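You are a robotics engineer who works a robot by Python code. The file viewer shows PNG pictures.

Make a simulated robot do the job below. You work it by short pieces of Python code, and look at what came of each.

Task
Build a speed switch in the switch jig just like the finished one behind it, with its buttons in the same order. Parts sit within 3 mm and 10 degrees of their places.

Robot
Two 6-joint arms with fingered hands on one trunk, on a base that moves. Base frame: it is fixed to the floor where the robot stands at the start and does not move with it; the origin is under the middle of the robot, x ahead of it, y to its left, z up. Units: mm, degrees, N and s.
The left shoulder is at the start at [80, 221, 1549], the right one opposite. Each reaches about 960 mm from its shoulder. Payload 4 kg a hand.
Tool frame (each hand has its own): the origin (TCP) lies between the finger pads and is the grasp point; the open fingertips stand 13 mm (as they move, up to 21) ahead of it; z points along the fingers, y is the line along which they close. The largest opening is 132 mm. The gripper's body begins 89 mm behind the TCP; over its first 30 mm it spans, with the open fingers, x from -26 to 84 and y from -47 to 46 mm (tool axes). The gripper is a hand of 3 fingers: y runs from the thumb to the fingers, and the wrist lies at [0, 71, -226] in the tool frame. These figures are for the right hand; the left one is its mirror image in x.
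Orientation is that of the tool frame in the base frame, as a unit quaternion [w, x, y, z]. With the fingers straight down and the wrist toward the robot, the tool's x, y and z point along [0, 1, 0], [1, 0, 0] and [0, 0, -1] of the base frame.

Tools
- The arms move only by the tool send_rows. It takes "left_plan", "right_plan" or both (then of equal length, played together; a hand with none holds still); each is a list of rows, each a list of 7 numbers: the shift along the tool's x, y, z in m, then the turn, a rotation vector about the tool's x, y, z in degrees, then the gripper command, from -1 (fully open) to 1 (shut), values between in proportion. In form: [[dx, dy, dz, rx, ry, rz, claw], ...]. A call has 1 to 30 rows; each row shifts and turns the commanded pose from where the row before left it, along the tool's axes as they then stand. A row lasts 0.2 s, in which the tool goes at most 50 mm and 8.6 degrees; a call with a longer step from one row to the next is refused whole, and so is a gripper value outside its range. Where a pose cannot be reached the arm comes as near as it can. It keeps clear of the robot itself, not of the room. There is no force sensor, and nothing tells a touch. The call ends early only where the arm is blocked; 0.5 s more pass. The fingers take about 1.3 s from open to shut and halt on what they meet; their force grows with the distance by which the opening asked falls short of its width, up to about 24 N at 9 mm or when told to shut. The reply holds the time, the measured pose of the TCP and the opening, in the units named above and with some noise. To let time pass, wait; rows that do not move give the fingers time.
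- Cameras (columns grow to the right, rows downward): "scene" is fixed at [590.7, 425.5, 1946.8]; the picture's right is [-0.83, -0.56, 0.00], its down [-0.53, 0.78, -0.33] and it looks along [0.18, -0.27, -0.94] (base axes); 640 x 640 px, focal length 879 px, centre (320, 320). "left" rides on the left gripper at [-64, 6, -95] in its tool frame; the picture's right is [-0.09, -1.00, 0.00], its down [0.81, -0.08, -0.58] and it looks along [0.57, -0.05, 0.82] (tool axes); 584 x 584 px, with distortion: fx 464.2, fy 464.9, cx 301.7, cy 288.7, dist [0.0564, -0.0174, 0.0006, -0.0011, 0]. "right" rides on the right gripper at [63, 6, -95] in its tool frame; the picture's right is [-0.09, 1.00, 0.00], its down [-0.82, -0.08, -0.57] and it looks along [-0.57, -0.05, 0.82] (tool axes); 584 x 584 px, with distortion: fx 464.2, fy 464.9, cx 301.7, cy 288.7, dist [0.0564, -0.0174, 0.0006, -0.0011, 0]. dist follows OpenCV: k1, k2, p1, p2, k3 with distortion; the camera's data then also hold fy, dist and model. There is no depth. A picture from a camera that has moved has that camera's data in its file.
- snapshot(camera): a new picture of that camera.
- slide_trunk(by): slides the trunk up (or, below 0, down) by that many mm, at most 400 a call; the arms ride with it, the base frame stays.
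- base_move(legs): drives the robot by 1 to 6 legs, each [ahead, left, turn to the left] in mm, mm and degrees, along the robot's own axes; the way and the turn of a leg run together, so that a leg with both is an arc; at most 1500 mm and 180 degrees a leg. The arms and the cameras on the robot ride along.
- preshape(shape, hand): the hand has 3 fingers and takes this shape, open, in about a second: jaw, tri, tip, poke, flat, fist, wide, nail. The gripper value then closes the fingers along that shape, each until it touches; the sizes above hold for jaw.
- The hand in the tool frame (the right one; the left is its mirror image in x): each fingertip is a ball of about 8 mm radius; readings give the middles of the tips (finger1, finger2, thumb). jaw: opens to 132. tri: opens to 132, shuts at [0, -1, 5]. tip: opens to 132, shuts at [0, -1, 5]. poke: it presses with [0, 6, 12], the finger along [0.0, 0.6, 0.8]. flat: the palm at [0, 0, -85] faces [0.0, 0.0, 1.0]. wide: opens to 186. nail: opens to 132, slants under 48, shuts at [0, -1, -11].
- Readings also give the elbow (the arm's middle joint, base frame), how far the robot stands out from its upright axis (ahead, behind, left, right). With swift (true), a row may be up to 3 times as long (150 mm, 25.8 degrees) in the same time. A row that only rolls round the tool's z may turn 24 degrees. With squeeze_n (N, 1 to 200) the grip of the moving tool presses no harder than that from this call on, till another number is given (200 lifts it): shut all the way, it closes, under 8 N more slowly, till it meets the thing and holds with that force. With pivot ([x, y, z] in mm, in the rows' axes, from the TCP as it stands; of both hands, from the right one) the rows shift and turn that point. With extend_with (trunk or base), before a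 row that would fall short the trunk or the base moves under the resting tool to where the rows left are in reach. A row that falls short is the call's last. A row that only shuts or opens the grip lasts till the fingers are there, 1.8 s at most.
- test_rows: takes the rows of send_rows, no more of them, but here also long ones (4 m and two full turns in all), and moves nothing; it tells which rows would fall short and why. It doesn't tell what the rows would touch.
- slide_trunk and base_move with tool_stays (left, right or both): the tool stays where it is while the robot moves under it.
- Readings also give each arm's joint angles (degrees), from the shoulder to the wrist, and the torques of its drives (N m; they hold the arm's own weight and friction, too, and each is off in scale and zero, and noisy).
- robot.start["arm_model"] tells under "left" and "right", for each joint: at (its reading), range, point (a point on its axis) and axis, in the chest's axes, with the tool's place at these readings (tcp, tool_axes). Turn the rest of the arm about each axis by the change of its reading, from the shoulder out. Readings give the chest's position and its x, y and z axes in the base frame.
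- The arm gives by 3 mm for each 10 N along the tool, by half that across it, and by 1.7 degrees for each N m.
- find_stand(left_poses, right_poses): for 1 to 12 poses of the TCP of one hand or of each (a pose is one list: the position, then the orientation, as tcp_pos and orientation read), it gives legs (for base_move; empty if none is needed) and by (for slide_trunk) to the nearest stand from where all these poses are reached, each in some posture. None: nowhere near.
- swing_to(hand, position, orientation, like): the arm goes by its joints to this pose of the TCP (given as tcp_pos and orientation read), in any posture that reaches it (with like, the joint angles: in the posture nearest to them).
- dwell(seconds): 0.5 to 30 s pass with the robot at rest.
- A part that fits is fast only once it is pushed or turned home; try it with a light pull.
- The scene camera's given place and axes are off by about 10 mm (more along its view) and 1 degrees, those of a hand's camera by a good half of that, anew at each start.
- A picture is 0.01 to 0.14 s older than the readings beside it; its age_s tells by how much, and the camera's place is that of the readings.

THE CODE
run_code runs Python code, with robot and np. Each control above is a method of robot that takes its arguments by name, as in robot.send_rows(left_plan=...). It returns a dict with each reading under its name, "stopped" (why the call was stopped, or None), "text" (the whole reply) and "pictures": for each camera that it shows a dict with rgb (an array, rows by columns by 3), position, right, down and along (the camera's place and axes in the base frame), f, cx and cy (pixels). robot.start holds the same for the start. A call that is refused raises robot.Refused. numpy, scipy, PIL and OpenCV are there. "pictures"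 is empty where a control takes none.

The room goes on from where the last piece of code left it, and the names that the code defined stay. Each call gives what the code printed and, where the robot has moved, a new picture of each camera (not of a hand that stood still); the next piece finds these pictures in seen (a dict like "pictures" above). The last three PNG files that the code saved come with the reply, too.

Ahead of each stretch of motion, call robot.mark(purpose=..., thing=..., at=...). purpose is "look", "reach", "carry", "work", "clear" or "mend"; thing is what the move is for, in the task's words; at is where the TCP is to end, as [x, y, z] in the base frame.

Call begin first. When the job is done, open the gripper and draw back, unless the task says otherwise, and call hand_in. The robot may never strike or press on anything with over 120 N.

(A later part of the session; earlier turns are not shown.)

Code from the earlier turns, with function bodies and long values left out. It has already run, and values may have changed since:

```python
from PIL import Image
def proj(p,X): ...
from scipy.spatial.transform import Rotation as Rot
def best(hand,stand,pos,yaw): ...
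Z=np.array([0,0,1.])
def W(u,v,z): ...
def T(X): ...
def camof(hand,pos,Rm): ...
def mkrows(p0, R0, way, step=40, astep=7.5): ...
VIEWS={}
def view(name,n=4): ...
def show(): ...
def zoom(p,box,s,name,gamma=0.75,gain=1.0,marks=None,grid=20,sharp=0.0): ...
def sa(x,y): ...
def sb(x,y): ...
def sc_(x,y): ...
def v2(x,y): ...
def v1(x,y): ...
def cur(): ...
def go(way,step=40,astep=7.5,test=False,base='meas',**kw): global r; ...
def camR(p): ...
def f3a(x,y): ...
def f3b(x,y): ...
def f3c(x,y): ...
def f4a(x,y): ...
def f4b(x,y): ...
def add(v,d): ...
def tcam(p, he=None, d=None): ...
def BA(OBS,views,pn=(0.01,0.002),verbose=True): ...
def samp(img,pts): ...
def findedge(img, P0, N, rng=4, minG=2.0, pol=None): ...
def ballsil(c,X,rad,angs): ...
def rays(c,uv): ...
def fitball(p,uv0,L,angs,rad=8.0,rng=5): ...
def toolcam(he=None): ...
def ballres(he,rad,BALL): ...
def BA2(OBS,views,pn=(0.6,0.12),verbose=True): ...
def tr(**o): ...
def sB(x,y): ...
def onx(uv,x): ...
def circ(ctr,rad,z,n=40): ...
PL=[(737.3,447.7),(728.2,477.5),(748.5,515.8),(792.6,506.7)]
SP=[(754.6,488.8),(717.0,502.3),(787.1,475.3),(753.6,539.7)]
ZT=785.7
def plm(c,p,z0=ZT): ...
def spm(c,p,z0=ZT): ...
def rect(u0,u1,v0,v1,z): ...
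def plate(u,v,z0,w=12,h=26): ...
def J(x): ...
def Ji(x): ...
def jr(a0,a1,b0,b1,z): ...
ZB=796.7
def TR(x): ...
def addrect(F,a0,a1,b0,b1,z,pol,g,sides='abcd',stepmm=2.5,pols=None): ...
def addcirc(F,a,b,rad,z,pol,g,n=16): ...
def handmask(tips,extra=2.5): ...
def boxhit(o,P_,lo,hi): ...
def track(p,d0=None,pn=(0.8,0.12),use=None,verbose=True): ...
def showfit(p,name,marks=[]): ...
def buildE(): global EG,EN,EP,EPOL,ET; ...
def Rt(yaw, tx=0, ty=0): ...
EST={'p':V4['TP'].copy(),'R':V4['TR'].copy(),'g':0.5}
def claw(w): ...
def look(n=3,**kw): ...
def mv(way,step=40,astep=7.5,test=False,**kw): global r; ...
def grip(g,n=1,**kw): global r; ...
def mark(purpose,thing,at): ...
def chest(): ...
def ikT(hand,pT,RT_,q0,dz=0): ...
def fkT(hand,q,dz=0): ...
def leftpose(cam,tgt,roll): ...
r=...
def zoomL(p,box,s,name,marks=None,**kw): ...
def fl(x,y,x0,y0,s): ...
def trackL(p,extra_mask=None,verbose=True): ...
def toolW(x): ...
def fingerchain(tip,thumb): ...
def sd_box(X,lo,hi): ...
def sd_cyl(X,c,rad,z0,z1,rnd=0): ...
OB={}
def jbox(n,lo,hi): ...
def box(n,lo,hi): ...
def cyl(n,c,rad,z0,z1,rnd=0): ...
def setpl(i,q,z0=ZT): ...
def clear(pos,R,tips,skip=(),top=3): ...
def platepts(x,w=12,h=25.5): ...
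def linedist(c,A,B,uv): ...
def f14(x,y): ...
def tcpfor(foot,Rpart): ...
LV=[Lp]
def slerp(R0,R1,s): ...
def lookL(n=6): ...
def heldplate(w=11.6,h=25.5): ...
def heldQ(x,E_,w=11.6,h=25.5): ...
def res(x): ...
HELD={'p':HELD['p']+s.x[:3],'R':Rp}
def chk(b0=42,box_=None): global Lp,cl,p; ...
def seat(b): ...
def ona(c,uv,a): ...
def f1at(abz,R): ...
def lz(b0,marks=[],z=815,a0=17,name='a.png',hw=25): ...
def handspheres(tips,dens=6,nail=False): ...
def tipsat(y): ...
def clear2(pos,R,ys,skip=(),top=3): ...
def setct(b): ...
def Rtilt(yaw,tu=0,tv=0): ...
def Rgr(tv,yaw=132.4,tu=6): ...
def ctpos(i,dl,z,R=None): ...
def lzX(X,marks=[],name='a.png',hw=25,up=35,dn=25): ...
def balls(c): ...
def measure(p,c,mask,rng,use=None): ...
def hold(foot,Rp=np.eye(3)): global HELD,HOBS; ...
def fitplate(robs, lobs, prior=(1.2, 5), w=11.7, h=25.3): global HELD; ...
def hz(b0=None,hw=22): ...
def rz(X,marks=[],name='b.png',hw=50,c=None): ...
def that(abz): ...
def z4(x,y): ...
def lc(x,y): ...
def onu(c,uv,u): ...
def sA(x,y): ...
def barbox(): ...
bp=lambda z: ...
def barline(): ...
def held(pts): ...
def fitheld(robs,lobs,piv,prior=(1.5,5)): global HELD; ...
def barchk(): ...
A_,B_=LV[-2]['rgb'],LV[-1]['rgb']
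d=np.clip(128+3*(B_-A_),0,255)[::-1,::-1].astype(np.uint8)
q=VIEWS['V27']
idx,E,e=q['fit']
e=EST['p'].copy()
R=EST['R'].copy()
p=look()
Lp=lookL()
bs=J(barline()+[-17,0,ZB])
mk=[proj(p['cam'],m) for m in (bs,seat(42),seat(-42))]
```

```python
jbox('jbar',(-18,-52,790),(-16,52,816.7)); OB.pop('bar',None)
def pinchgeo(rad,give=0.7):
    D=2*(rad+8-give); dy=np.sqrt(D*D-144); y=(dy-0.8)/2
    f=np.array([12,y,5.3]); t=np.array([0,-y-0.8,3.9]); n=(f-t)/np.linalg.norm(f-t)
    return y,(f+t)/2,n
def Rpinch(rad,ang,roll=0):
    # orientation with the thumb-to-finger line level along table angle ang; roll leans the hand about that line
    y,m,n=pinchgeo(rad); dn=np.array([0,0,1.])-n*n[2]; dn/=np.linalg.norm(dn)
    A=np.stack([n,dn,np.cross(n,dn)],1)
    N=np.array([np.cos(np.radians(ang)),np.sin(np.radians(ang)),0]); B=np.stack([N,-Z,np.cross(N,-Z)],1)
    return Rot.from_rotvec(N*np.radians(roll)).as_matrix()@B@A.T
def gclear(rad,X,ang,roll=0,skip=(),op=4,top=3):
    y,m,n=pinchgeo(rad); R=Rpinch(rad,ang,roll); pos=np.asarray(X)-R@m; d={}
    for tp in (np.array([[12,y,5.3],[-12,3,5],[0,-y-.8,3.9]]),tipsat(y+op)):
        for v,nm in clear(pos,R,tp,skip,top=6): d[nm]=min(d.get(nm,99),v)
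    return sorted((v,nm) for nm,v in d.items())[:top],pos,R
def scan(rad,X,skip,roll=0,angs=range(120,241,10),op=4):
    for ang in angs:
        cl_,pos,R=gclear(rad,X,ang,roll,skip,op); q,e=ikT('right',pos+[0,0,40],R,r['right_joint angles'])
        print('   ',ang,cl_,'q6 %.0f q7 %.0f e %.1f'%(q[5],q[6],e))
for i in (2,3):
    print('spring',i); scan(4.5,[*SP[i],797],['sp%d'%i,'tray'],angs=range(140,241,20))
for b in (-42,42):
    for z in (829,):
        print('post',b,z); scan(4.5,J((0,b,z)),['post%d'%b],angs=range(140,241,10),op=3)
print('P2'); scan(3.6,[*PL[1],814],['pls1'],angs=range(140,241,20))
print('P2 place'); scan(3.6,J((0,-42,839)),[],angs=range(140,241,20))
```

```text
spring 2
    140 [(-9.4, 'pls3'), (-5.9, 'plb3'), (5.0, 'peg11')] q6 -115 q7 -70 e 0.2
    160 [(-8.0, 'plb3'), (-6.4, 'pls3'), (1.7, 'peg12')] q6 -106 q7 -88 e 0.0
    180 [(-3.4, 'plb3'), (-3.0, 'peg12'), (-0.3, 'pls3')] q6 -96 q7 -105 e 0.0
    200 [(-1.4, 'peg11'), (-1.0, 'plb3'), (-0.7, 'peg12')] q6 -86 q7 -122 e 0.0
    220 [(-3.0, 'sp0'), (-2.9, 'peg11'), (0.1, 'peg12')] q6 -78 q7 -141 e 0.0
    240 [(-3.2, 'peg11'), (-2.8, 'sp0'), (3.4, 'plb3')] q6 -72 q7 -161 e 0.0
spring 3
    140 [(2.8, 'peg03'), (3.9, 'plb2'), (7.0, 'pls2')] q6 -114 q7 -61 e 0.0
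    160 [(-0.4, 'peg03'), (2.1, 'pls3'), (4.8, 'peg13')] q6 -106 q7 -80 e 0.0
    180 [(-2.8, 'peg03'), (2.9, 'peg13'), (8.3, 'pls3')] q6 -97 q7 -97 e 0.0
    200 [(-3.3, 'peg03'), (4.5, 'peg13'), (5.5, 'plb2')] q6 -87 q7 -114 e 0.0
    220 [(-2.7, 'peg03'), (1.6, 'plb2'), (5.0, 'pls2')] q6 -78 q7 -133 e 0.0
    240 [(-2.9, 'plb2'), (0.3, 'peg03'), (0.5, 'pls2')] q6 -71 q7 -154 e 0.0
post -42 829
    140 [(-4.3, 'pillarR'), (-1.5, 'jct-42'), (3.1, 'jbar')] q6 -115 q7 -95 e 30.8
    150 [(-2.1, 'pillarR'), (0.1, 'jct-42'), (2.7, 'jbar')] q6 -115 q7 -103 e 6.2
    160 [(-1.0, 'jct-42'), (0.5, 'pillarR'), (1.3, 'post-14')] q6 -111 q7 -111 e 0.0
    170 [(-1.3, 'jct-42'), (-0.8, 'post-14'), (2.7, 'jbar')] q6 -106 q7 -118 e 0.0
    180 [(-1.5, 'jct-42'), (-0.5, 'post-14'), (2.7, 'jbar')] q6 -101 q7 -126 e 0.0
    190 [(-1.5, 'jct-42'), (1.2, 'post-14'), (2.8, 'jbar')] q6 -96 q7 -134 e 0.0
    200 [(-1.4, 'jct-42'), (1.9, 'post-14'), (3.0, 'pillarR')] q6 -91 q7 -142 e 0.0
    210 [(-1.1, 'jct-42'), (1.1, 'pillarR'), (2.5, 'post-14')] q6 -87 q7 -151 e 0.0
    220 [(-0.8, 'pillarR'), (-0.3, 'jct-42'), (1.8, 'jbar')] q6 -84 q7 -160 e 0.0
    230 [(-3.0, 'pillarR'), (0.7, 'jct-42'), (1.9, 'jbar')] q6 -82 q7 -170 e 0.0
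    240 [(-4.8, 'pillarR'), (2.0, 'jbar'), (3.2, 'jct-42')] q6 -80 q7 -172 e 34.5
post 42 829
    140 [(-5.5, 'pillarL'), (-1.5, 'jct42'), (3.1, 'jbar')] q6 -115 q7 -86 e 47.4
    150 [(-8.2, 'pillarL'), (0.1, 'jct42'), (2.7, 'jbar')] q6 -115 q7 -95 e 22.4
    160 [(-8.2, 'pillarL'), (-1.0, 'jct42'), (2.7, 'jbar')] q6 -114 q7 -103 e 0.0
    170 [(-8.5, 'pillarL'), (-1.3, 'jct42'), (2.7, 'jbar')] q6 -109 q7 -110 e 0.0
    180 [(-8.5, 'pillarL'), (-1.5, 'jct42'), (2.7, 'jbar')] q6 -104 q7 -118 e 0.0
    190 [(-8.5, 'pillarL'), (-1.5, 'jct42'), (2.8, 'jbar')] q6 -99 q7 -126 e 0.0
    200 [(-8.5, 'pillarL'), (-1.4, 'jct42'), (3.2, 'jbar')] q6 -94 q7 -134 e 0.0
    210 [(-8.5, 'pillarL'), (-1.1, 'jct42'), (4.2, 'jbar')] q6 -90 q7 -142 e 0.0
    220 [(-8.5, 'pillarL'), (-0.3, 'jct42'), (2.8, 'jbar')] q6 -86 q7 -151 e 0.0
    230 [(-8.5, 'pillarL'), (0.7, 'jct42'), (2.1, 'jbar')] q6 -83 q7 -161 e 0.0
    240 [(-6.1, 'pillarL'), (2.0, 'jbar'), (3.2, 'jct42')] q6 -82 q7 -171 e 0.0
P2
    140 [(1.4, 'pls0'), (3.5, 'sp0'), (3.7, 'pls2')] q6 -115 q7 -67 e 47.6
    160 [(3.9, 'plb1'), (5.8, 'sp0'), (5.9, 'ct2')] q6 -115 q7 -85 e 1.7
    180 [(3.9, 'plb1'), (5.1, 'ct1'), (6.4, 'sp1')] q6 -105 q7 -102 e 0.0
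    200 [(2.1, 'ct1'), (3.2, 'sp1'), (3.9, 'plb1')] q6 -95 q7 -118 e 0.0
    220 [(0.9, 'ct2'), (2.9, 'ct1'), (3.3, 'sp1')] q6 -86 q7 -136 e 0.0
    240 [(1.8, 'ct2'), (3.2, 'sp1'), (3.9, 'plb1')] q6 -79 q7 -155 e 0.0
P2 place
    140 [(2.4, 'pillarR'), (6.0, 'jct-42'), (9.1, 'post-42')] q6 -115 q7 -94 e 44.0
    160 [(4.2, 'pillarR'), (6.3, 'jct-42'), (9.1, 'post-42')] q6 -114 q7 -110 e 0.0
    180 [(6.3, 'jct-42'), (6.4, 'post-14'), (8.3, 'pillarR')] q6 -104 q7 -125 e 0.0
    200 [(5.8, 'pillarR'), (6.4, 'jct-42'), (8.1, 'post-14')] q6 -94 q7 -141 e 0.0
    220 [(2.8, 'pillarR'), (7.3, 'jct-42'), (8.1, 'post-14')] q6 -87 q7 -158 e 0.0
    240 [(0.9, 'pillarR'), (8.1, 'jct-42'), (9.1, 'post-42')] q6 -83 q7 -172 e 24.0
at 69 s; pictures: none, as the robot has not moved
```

```python
BODY=np.array([(x,y,z) for x,y,z in [(80,-18,-92),(80,25,-92),(60,-18,-86),(60,25,-86),(80,5,-92),(20,-35,-92),(20,35,-92),(-20,-35,-92),(-20,35,-92)]],float)
def clear(pos,R,tips,skip=(),top=3):
    S_,Rr=handspheres(tips,nail=True); S_=np.vstack([S_,BODY]); Rr=np.r_[Rr,np.full(len(BODY),8.)]; X=S_@R.T+pos
    d={n:float((f(X)-Rr).min()) for n,f in OB.items() if n not in skip}
    return sorted(((round(v,1),n) for n,v in d.items()))[:top]
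def bestang(rad,X,skip,roll,op=4,angs=range(120,251,5),n=3):
    out=[]
    for ang in angs:
        cl_,pos,R=gclear(rad,X,ang,roll,skip,op); out.append((cl_[0][0],ang,cl_,pos,R))
    out.sort(key=lambda t:-t[0]); k=0; res=[]
    for v,ang,cl_,pos,R in out:
        q,e=ikT('right',pos+[0,0,30],R,r['right_joint angles'])
        if e<0.5 and q[5]>-113 and q[6]>-168:
            res.append((ang,cl_[:2],round(q[5]),round(q[6]))); k+=1
            if k>=n: break
    return res
for roll in (-15,-25,-35):
    print('roll',roll)
    for i in range(4): print('  spring',i,bestang(4.5,[*SP[i],797],['sp%d'%i,'tray'],roll,n=2))
    for b in (-42,-14,14,42): print('  post',b,bestang(4.5,J((0,b,830)),['post%d'%b],roll,op=3,n=2))
```

```text
roll -15
  spring 0 [(135, [(-2.3, 'peg02'), (-2.2, 'plb2')], -112, -57), (140, [(-2.4, 'peg02'), (-0.9, 'pls2')], -110, -62)]
  spring 1 [(155, [(-5.3, 'ct2'), (-4.6, 'tslot2')], -106, -73), (245, [(-5.4, 'ct2'), (-4.5, 'pls2')], -75, -162)]
  spring 2 [(185, [(-1.1, 'plb3'), (0.4, 'peg11')], -86, -107), (195, [(-1.1, 'plb3'), (-0.8, 'peg11')], -82, -117)]
  spring 3 [(140, [(2.5, 'plb2'), (2.8, 'peg03')], -108, -57), (145, [(2.0, 'peg03'), (4.2, 'plb2')], -106, -62)]
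  post -42 [(185, [(-0.9, 'jct-42'), (3.2, 'jbar')], -91, -128), (190, [(-0.9, 'jct-42'), (3.2, 'jbar')], -89, -133)]
  post -14 [(225, [(5.6, 'jbar'), (7.8, 'post14')], -86, -164), (220, [(5.0, 'jbar'), (6.2, 'post14')], -86, -159)]
  post 14 [(230, [(5.8, 'jbar'), (6.0, 'jct42')], -86, -165), (225, [(5.6, 'jbar'), (6.4, 'jct42')], -85, -161)]
  post 42 [(145, [(-2.4, 'pillarL'), (-0.7, 'jct42')], -112, -82), (230, [(-3.0, 'pillarL'), (1.8, 'jct42')], -85, -162)]
roll -25
  spring 0 [(135, [(-1.9, 'peg02'), (-1.2, 'plb2')], -106, -53), (140, [(-2.1, 'peg02'), (-1.9, 'pls2')], -103, -57)]
  spring 1 [(220, [(-5.8, 'ct2'), (-5.0, 'pls2')], -76, -137), (155, [(-6.3, 'pls1'), (-6.0, 'ct2')], -98, -68)]
  spring 2 [(185, [(-0.2, 'plb3'), (0.4, 'peg11')], -80, -106), (190, [(-0.2, 'peg11'), (0.1, 'plb3')], -78, -111)]
  spring 3 [(145, [(2.0, 'peg03'), (2.9, 'plb2')], -100, -58), (140, [(1.3, 'plb2'), (2.8, 'peg03')], -102, -53)]
  post -42 [(215, [(-0.5, 'jct-42'), (0.1, 'pillarR')], -87, -159), (220, [(-0.7, 'pillarR'), (0.1, 'jct-42')], -88, -164)]
  post -14 [(125, [(6.3, 'jct-42'), (6.3, 'post-42')], -111, -64), (130, [(5.8, 'jct-42'), (7.0, 'jbar')], -109, -69)]
  post 14 [(130, [(7.0, 'jbar'), (7.2, 'post-14')], -110, -66), (125, [(6.3, 'post-14'), (8.1, 'jbar')], -113, -61)]
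  post 42 [(155, [(-0.8, 'jct42'), (-0.5, 'pillarL')], -98, -87), (160, [(-0.8, 'jct42'), (-0.5, 'pillarL')], -96, -92)]
roll -35
  spring 0 [(130, [(-1.7, 'plb2'), (-1.4, 'peg02')], -100, -42), (135, [(-1.7, 'peg02'), (-0.4, 'plb2')], -97, -47)]
  spring 1 [(220, [(-5.5, 'ct2'), (-5.2, 'plb2')], -73, -139), (225, [(-6.4, 'pls2'), (-5.9, 'plb2')], -74, -144)]
  spring 2 [(175, [(1.4, 'pls3'), (1.7, 'peg11')], -76, -94), (120, [(1.3, 'pls3'), (2.5, 'peg11')], -103, -35)]
  spring 3 [(145, [(1.5, 'plb2'), (2.0, 'peg03')], -92, -53), (150, [(1.1, 'peg03'), (3.3, 'plb2')], -89, -58)]
  post -42 [(215, [(-0.5, 'jct-42'), (-0.1, 'pillarR')], -89, -160), (210, [(-0.9, 'jct-42'), (0.9, 'pillarR')], -87, -156)]
  post -14 [(130, [(5.4, 'jct-42'), (5.6, 'pillarR')], -98, -62), (135, [(4.9, 'jct-42'), (5.9, 'pillarR')], -95, -68)]
  post 14 [(135, [(6.7, 'post-14'), (7.2, 'jbar')], -97, -64), (140, [(6.3, 'jbar'), (7.9, 'post-14')], -94, -70)]
  post 42 [(155, [(-0.5, 'jct42'), (-0.2, 'pillarL')], -88, -83), (150, [(-0.7, 'pillarL'), (0.0, 'jct42')], -90, -77)]
at 69 s; pictures: none, as the robot has not moved
```

```python
RS=4.5; ys,ms,ns=pinchgeo(RS); print(ys,ms)
c_,pos,Rs=gclear(RS,[*SP[3],797],143,-20,['sp3']); print(c_,pos)
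e=EST['p'].copy()
mark('reach','first spring',pos)
ws=2*(ys+4)-16
way=[((735,400,862),slerp(EST['R'],Rs,0.55),claw(ws),40),(pos+[0,-12,55],Rs,claw(ws),40),(pos+[0,0,36],Rs,claw(ws),20),(pos+[0,0,17],Rs,claw(ws),8)]
mv(way)
p=look(); Lp=lookL(); cl=Lp['cam']
def cylm(q,rad,z0,z1): return [circ(q,rad,z0),circ(q,rad,z1)]
lzX(np.array([*SP[3],803]),cylm(SP[3],4.5,ZT+.4,ZT+13.6)+balls(cl),hw=50,up=70,dn=50)
rz(np.array([*SP[3],797]),cylm(SP[3],4.5,ZT+.4,ZT+13.6),hw=60)
showfit(p,'c.png')
```

```text
9.76070863670443 [ 6.  -0.4  4.6]
[(-0.3, 'tray'), (2.3, 'peg03'), (3.0, 'plb2')] [758.1  540.73 803.  ]
t 72.3 stop None uvz [758.66 542.26 818.8 ] yaw 98.5 zdir [  8.98  17.38 -53.85] w 11.9 [[12.2, 14.0, 5.6], [-11.6, 14.1, 4.8], [1.0, -13.6, 3.1]] q [-30.6, 24.7, 0.0, 75.7, -31.2, -102.9, -57.2] tq [3.59, 17.1, 1.11, 5.25, -0.69, 0.31, 0.27] chest [294.1, 176.5, 1348.9]
track n 79 mad 0.09 d [ 0.04  1.04  0.7   0.07  0.02 -0.04] TCP [756.53 542.75 819.17] sd [0.67 0.39 0.52]
V30 vs aim [-1.57  2.03 -0.83] [-0.21  0.22  0.04]
L track 246 mad 0.11 [ 1.27 -0.69  1.15  0.24  0.21 -0.23]
at 72 s; pictures: scene, right, a.png, b.png, c.png
```

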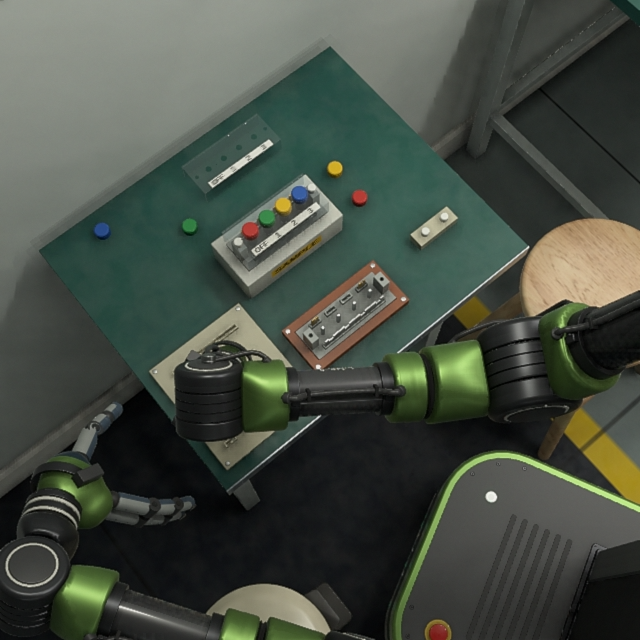

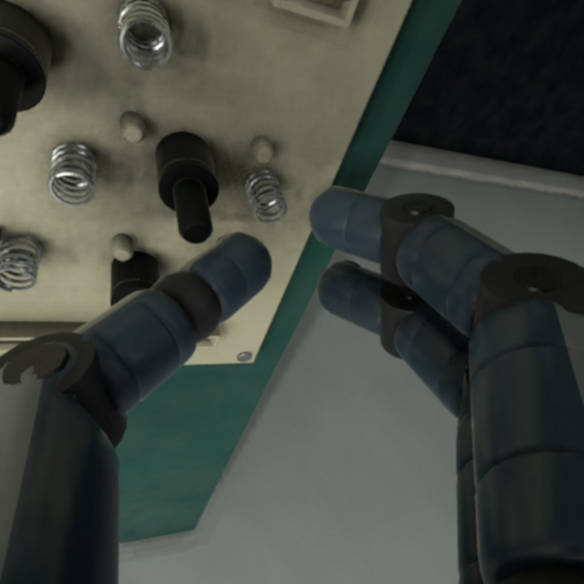

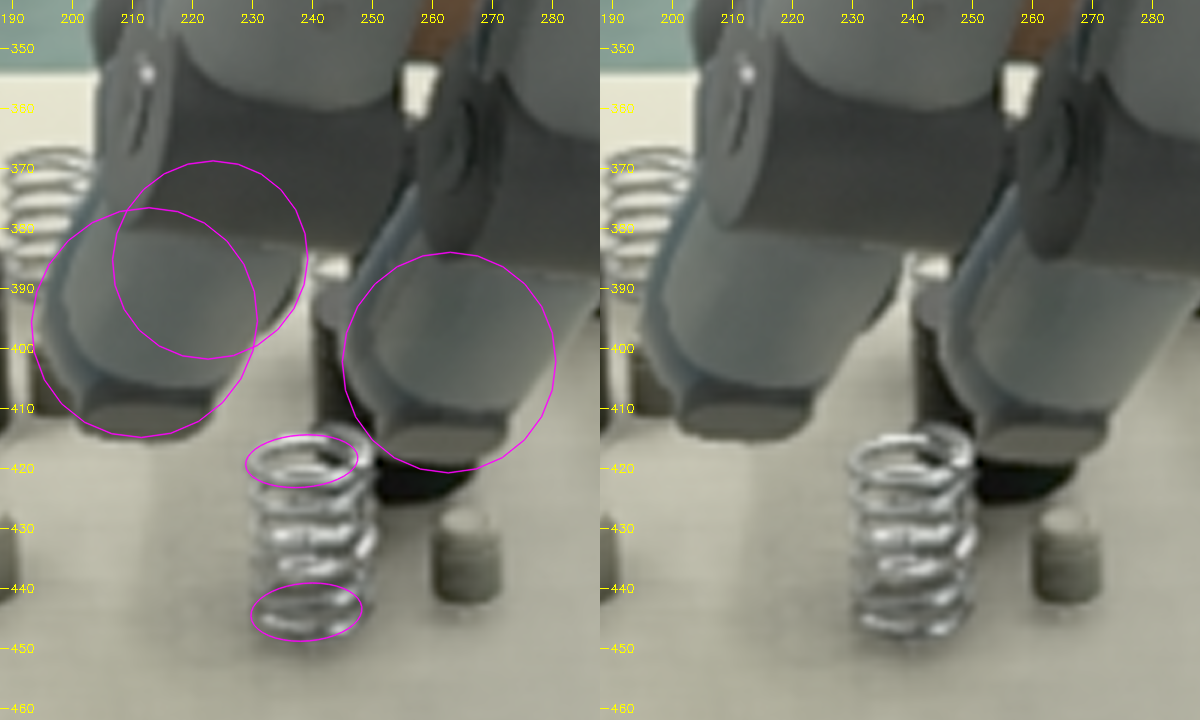

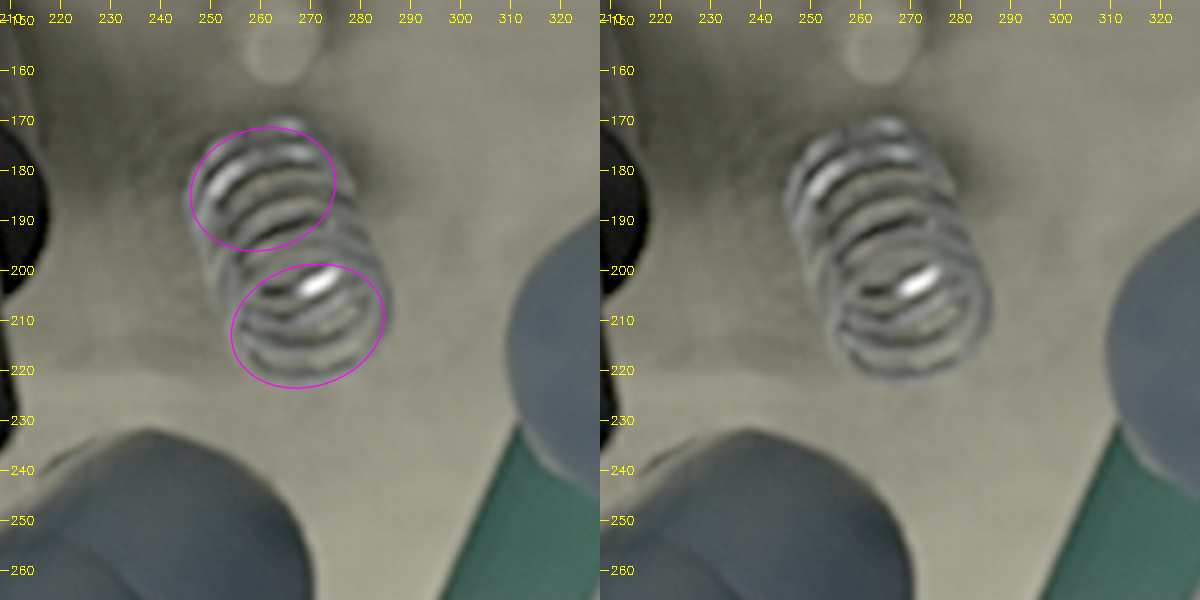

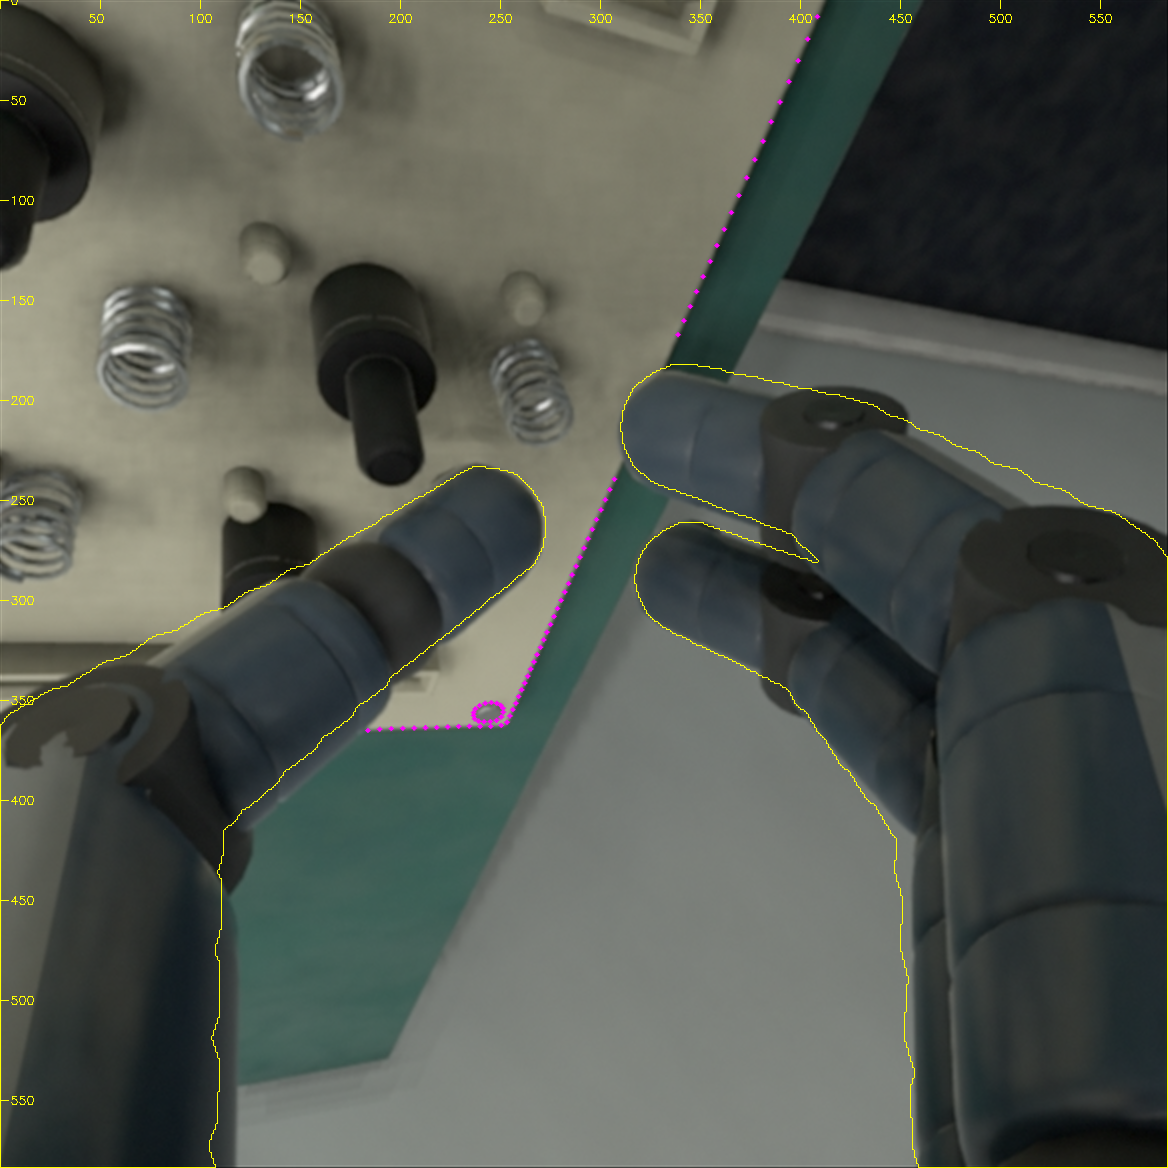

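```python
pos=np.array([*SP[3],797.3])-Rs@ms
mv([(pos+[0,0,9],Rs,claw(ws),4),(pos,Rs,claw(ws),3)])
p=look(); Lp=lookL(); cl=Lp['cam']; print('pinch',toolW(ms),'want',SP[3])
lzX(np.array([*SP[3],795]),cylm(SP[3],4.5,ZT+.4,ZT+13.6)+balls(cl),hw=50,up=60,dn=40)
rz(np.array([*SP[3],797]),cylm(SP[3],4.5,ZT+.4,ZT+13.6),hw=60)
```

```text
t 73.9 stop None uvz [759.85 539.28 803.9 ] yaw 98.7 zdir [  9.16  17.82 -53.68] w 12.1 [[12.2, 14.0, 5.6], [-11.6, 14.1, 4.8], [1.0, -13.6, 3.1]] q [-30.3, 24.0, 0.0, 74.2, -31.0, -100.4, -56.1] tq [3.74, 16.94, 1.24, 4.72, -0.69, 0.38, 0.3] chest [293.7, 176.5, 1348.9]
track n 74 mad 0.11 d [-0.77  1.75  0.04  0.06  0.06  0.1 ] TCP [758.26 539.96 803.36] sd [0.68 0.39 0.47]
V31 vs aim [ 0.16 -0.77  0.06] [ 0.15 -0.06  0.08]
L track 244 mad 0.11 [ 1.44 -0.74  1.14  0.25  0.22 -0.24]
pinch [753.77 538.94 797.35] want (753.6, 539.7)
at 74 s; pictures: scene, right, a.png, b.png
```

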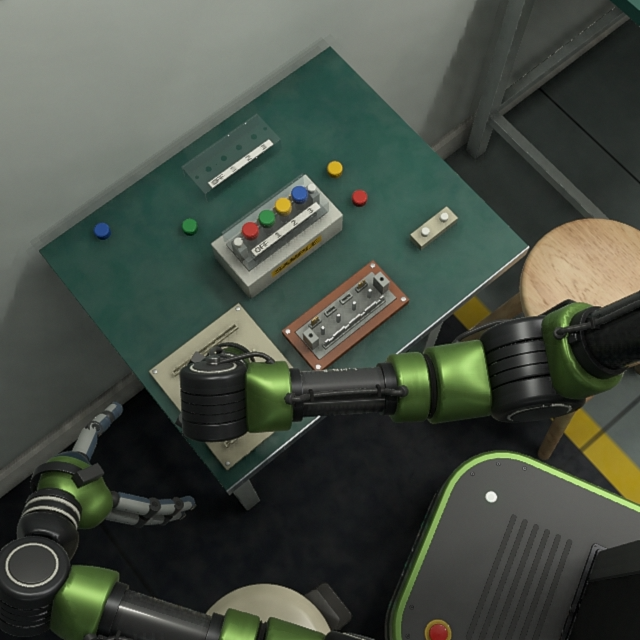

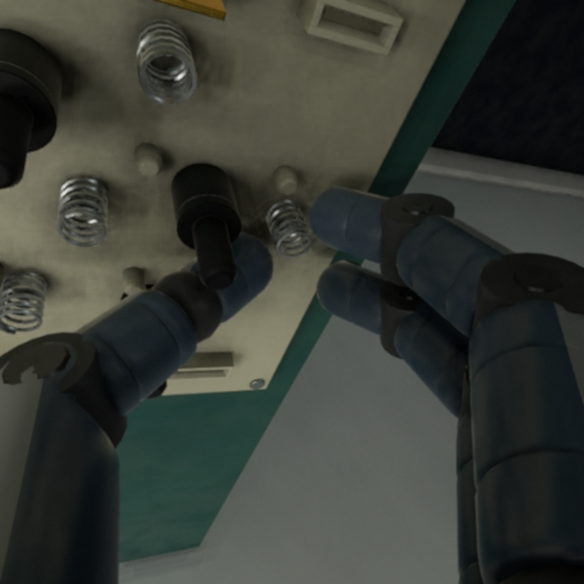

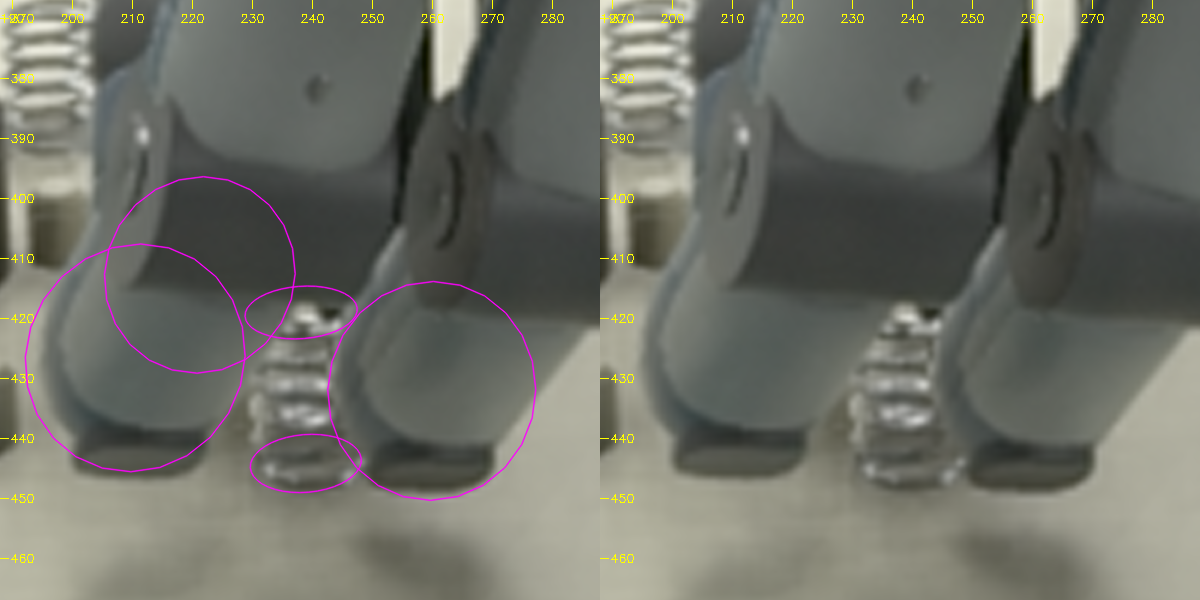

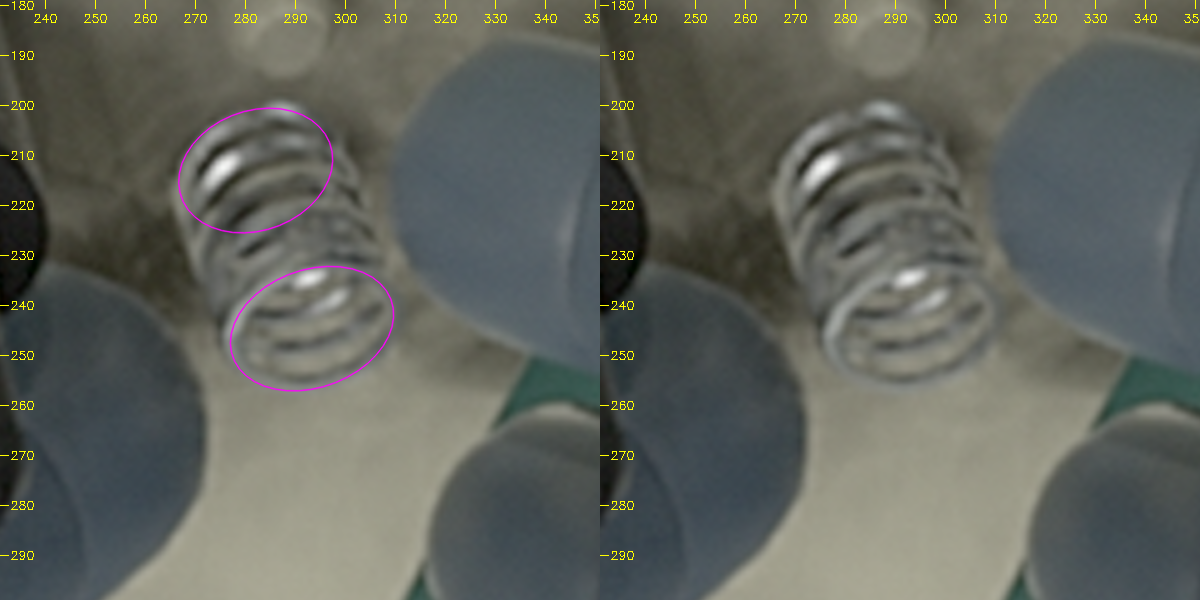

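```python
grip(1,squeeze_n=4)
p=look(); Lp=lookL(); cl=Lp['cam']; print('pinch',toolW(ms),'want',SP[3])
lzX(np.array([*SP[3],795]),cylm(SP[3],4.5,ZT+.4,ZT+13.6)+balls(cl),hw=50,up=60,dn=40)
rz(np.array([*SP[3],797]),cylm(SP[3],4.5,ZT+.4,ZT+13.6),hw=60)
```

```text
t 74.9 stop None uvz [760.14 539.36 803.4 ] yaw 98.6 zdir [  9.22  17.71 -53.71] w 5.0 [[11.9, 11.8, 4.6], [-12.6, 6.0, 4.0], [0.7, -8.9, 3.6]] q [-30.3, 24.0, 0.0, 74.1, -31.0, -100.4, -56.1] tq [3.33, 17.09, 2.03, 5.24, -0.62, 0.3, 0.2] chest [294.1, 176.5, 1348.9]
track n 68 mad 0.13 d [-0.71  1.67  0.07  0.05  0.05  0.1 ] TCP [758.6  539.95 802.87] sd [0.68 0.39 0.47]
V32 vs aim [ 0.34 -0.01 -0.49] [-0.01  0.01 -0.  ]
L track 244 mad 0.12 [ 1.4  -0.68  1.14  0.26  0.22 -0.24]
pinch [754.11 538.93 796.86] want (753.6, 539.7)
at 75 s; pictures: scene, right, a.png, b.png
```

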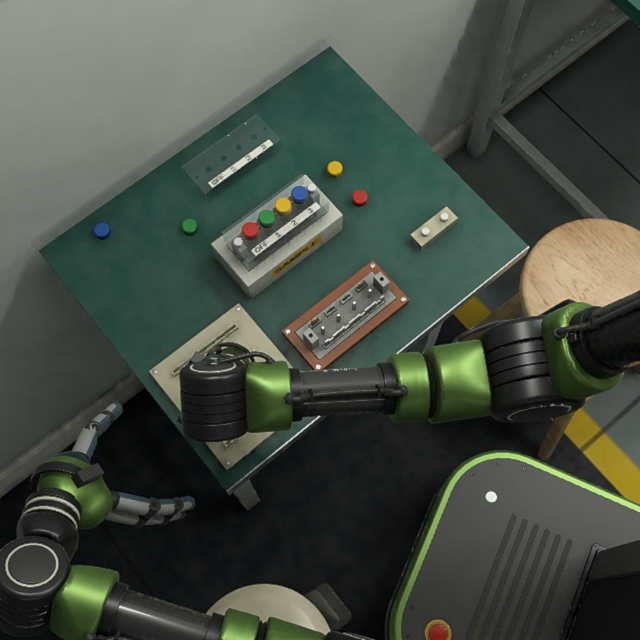

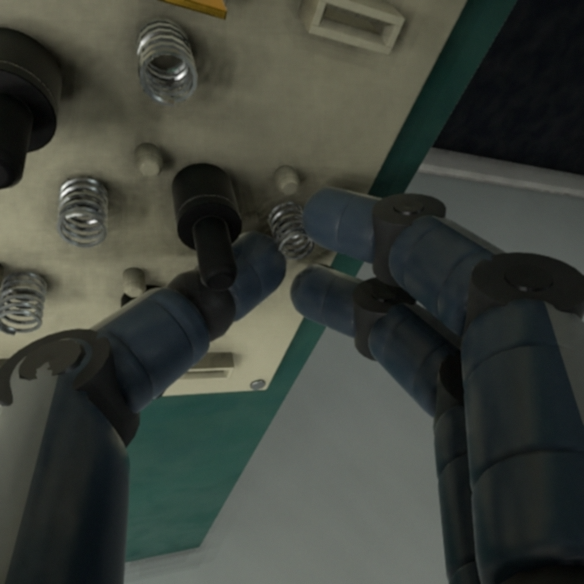

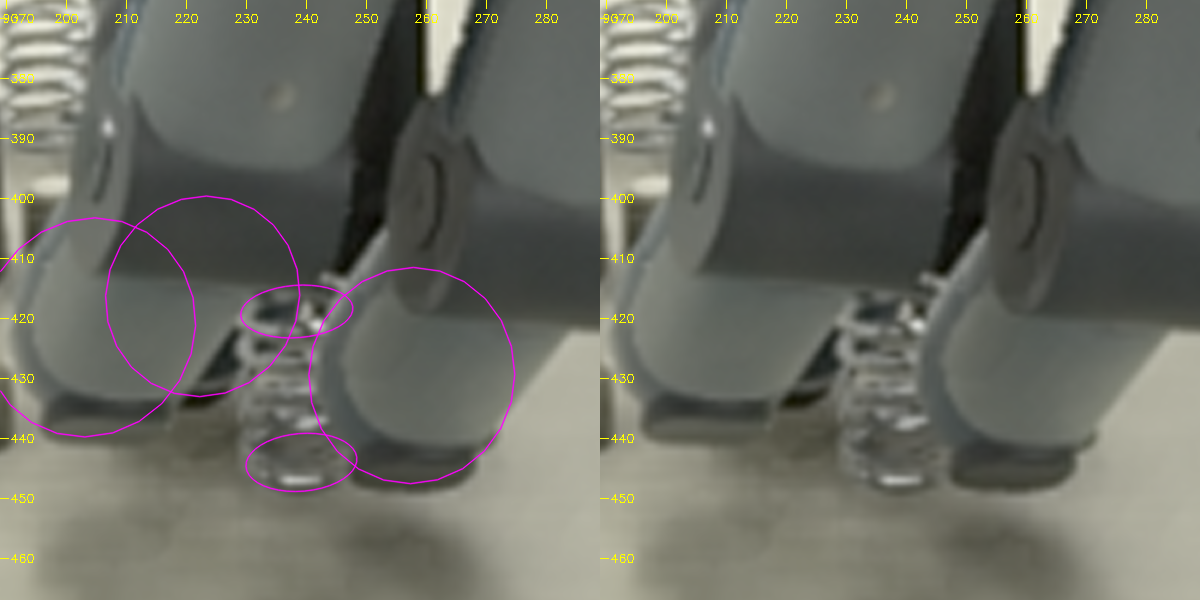

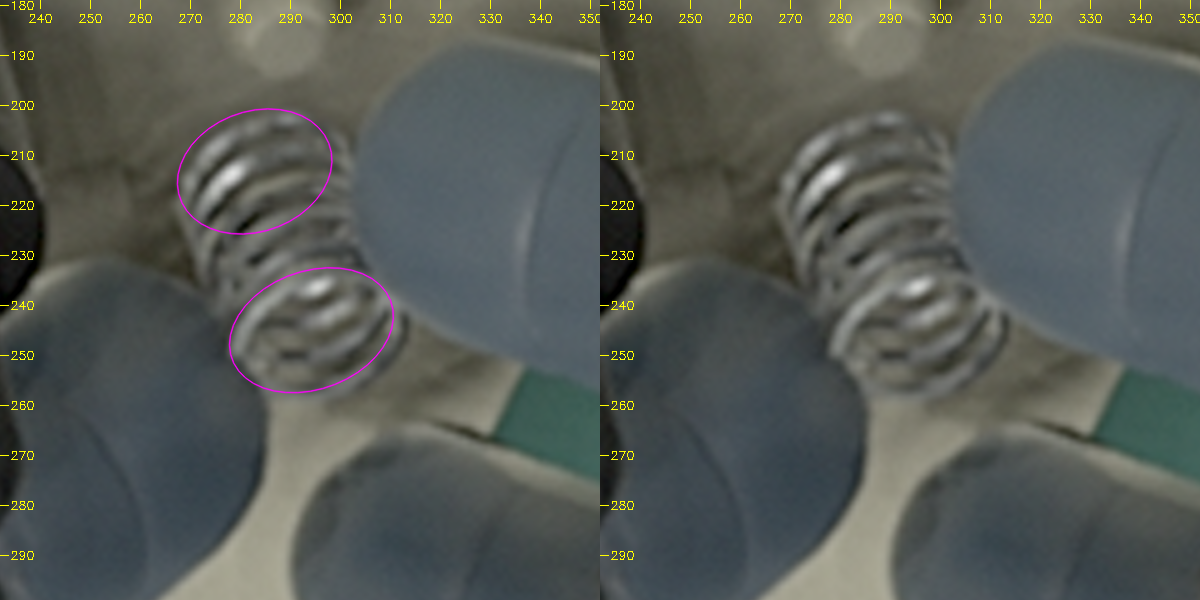

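```python
hold([SP[3][0]+0.1,SP[3][1]+0.5,ZT]); OB.pop('sp3')
e=EST['p'].copy(); R=EST['R'].copy()
mark('carry','first spring to the right end post',J((0,-42,836)))
mv([(e+[0,0.5,8],R,1,4),(e+[1,2,24],R,1,8),(e+[0,-4,54],R,1,15)])
p=look(); Lp=lookL(); cl=Lp['cam']
def heldcyl(spec): return [held(circ((0,0),rad,z)) for rad,z in spec]
SPM=[(4.5,0.4),(4.5,13.6)]
def hv2(spec,extra=[],hwL=22,hwR=45,zc=7):
    X=held([0,0,zc]); mk=heldcyl(spec)+extra
    lzX(X,mk,hw=hwL,up=hwL,dn=hwL); rz(X,mk,hw=hwR)
hv2(SPM,hwL=30)
```

```text
t 77.3 stop None uvz [757.89 535.68 857.4 ] yaw 98.6 zdir [  9.18  17.81 -53.68] w 3.4 [[11.7, 10.8, 5.4], [-12.4, 6.2, 3.4], [-1.0, -8.3, 3.7]] q [-30.2, 24.2, 0.0, 82.7, -32.2, -107.8, -61.0] tq [3.98, 18.12, 1.32, 5.87, -0.75, 0.35, 0.28] chest [294.0, 176.5, 1348.9]
track n 55 mad 0.05 d [-0.69  0.19 -0.68  0.02  0.09  0.01] TCP [757.33 536.01 856.16] sd [0.64 0.43 0.58]
V33 vs aim [-1.27  0.05 -0.71] [-0.05 -0.07  0.  ]
L track 400 mad 0.19 [ 0.85 -0.86  1.05  0.26  0.17 -0.14]
at 77 s; pictures: scene, right, a.png, b.png
```

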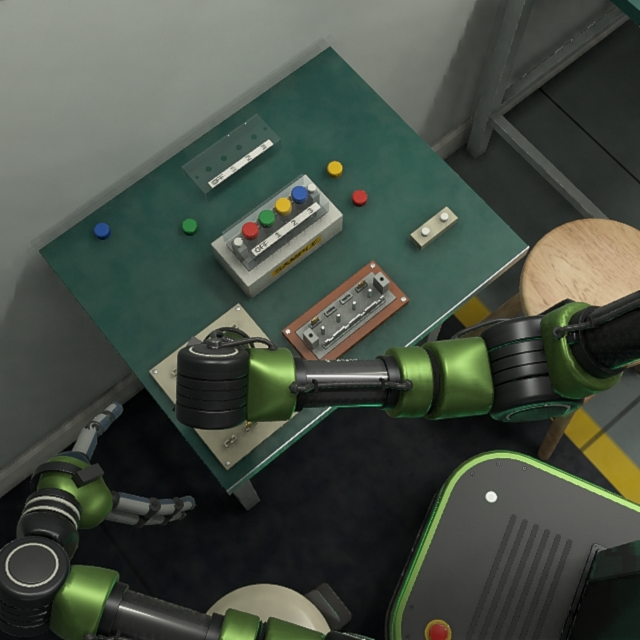

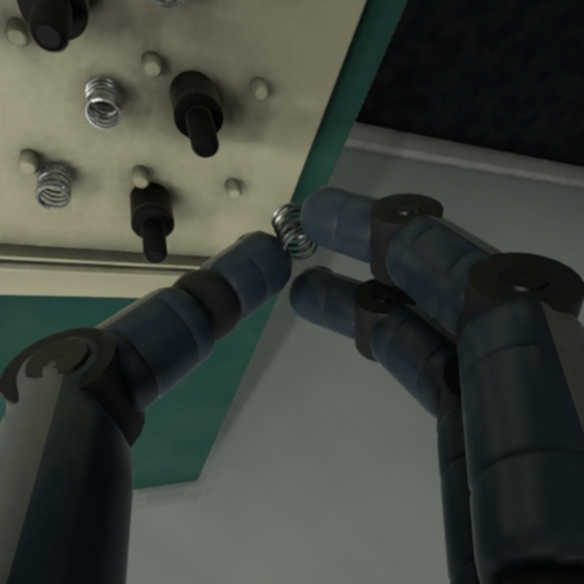

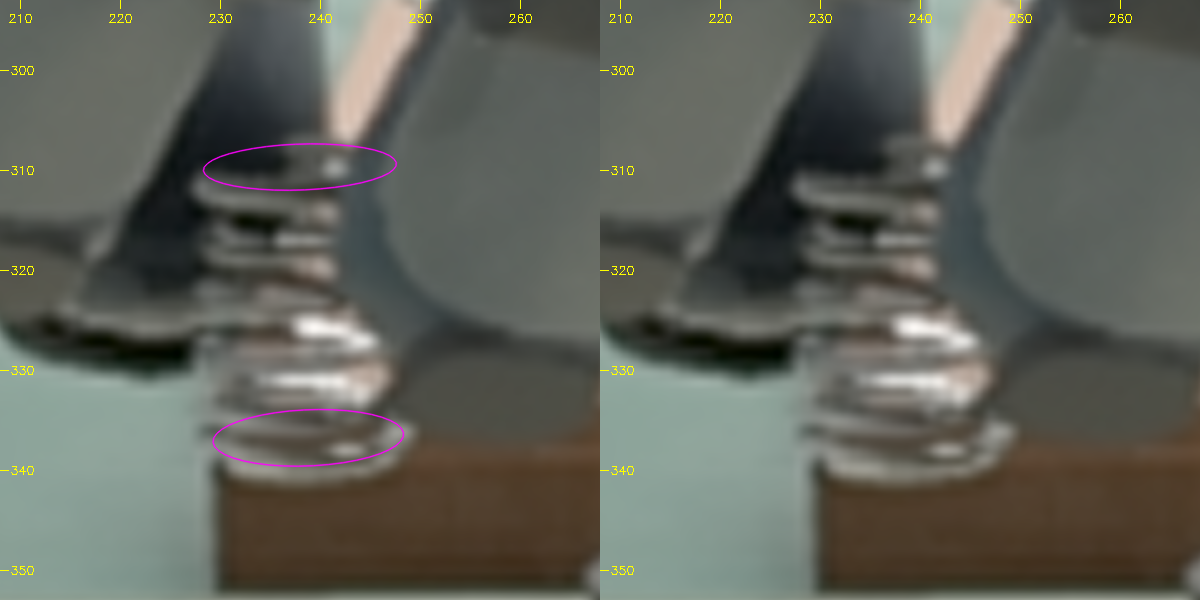

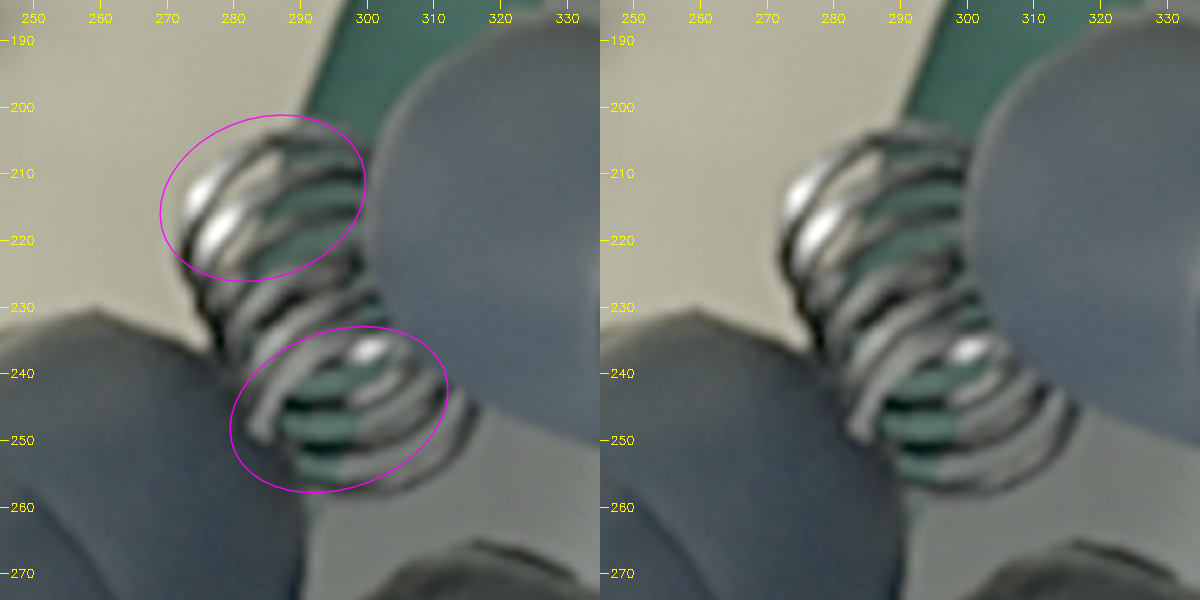

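```python
fitheld([((0,0,0.4),(287.3,214.3)),((0,0,13.6),(299.3,246))],[(Lp,(0,0,0.4),(238.5,337.6)),(Lp,(0,0,13.6),(237.3,310.3))],(0,0,11),prior=(1,5))
print(held([(0,0,0),(0,0,14)]))
def placepose(foot,ang,rad,maxfix=1.0):
    # turn about the vertical so that the pinch line lies along ang, and stand the part's axis upright
    ax=EST['R']@HELD['R'][:,2]; rv=np.cross(ax,Z)*maxfix; R=Rot.from_rotvec(rv).as_matrix()@EST['R']
    n=R@pinchgeo(rad)[2]; R=Rot.from_euler('z',np.radians(ang)-np.arctan2(n[1],n[0])).as_matrix()@R
    return np.asarray(foot)-R@HELD['p'],R
for ang in (175,185,195,205,212):
    pos,R=placepose(J((0,-42,819.5)),ang,RS); print(ang,clear(pos,R,r['right_fingertips']),clear(pos,R,tipsat(13)),ikT('right',pos,R,r['right_joint angles'])[0])
pos,R=placepose(J((0,-42,826.5)),195,RS)
way=[((750,440,862),slerp(EST['R'],R,0.4),1),((pos[0],pos[1]+16,861),R,1),((pos[0],pos[1]+1,pos[2]+8),R,1,12),(pos,R,1,4)]
mv(way,step=36)
p=look(); Lp=lookL(); cl=Lp['cam']
def postm(b): return [J(circ((0,b),2.7,820)),J(circ((0,b),2.7,ZB))]
print('foot',Ji(held([(0,0,0),(0,0,14)])))
hv2(SPM,postm(-42),hwL=20,hwR=55,zc=0)
```

```text
fit [-0.43  0.83  0.44 -0.49  0.24  0.  ] [ 0.  -0.1 -0.2  0.1  0.1  0.2 -0.3 -0.1 -0.4  0.8  0.4 -0.1  0.   0. ]
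[[752.52 537.17 838.88]
 [752.56 537.3  852.88]]
175 [(1.7, 'jct-42'), (4.7, 'post-42'), (4.8, 'jbar')] [(-0.5, 'jct-42'), (3.6, 'pillarR'), (4.2, 'jbar')] [   1.74   -6.69    0.    118.43  -15.73  -85.56 -117.32]
185 [(2.0, 'jct-42'), (4.7, 'post-42'), (5.0, 'jbar')] [(-0.6, 'jct-42'), (4.3, 'jbar'), (6.3, 'pillarR')] [   3.47   -6.04    0.    117.79  -10.31  -83.11 -127.98]
195 [(1.8, 'jct-42'), (3.5, 'pillarR'), (4.7, 'post-42')] [(-0.5, 'jct-42'), (4.1, 'pillarR'), (4.5, 'jbar')] [   4.99   -5.1     0.    116.85   -4.61  -81.72 -138.69]
205 [(1.8, 'pillarR'), (2.0, 'jct-42'), (4.7, 'post-42')] [(-0.5, 'jct-42'), (1.9, 'pillarR'), (5.0, 'jbar')] [   6.25   -3.91    0.    115.64    1.12  -81.38 -149.25]
212 [(0.7, 'pillarR'), (2.3, 'jct-42'), (4.7, 'post-42')] [(-0.5, 'jct-42'), (0.5, 'pillarR'), (5.6, 'jbar')] [   6.95   -2.97    0.    114.65    5.04  -81.73 -156.47]
t 80.4 stop None uvz [748.35 265.28 844.8 ] yaw 150.5 zdir [ -8.6   18.3  -53.61] w 3.0 [[12.2, 9.7, 5.3], [-12.4, 6.2, 3.4], [-1.0, -10.1, 3.2]] q [5.1, -4.9, 0.0, 118.3, -4.7, -83.3, -139.0] tq [3.36, 6.58, 0.5, 5.82, -0.22, 0.72, 0.17] chest [294.4, 175.7, 1348.2]
track n 414 mad 0.33 d [-0.85  0.2   1.34 -0.03  0.15  0.04] TCP [746.21 265.2  844.47] sd [0.19 0.07 0.17]
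V34 vs aim [1.83 0.07 0.68] [-0.35  0.23 -0.04]
L track 520 mad 0.25 [ 0.85 -0.75  1.1   0.24  0.18 -0.12]
foot [[  1.76 -42.05 827.21]
 [  1.82 -41.96 841.21]]
at 80 s; pictures: scene, right, a.png, b.png
```

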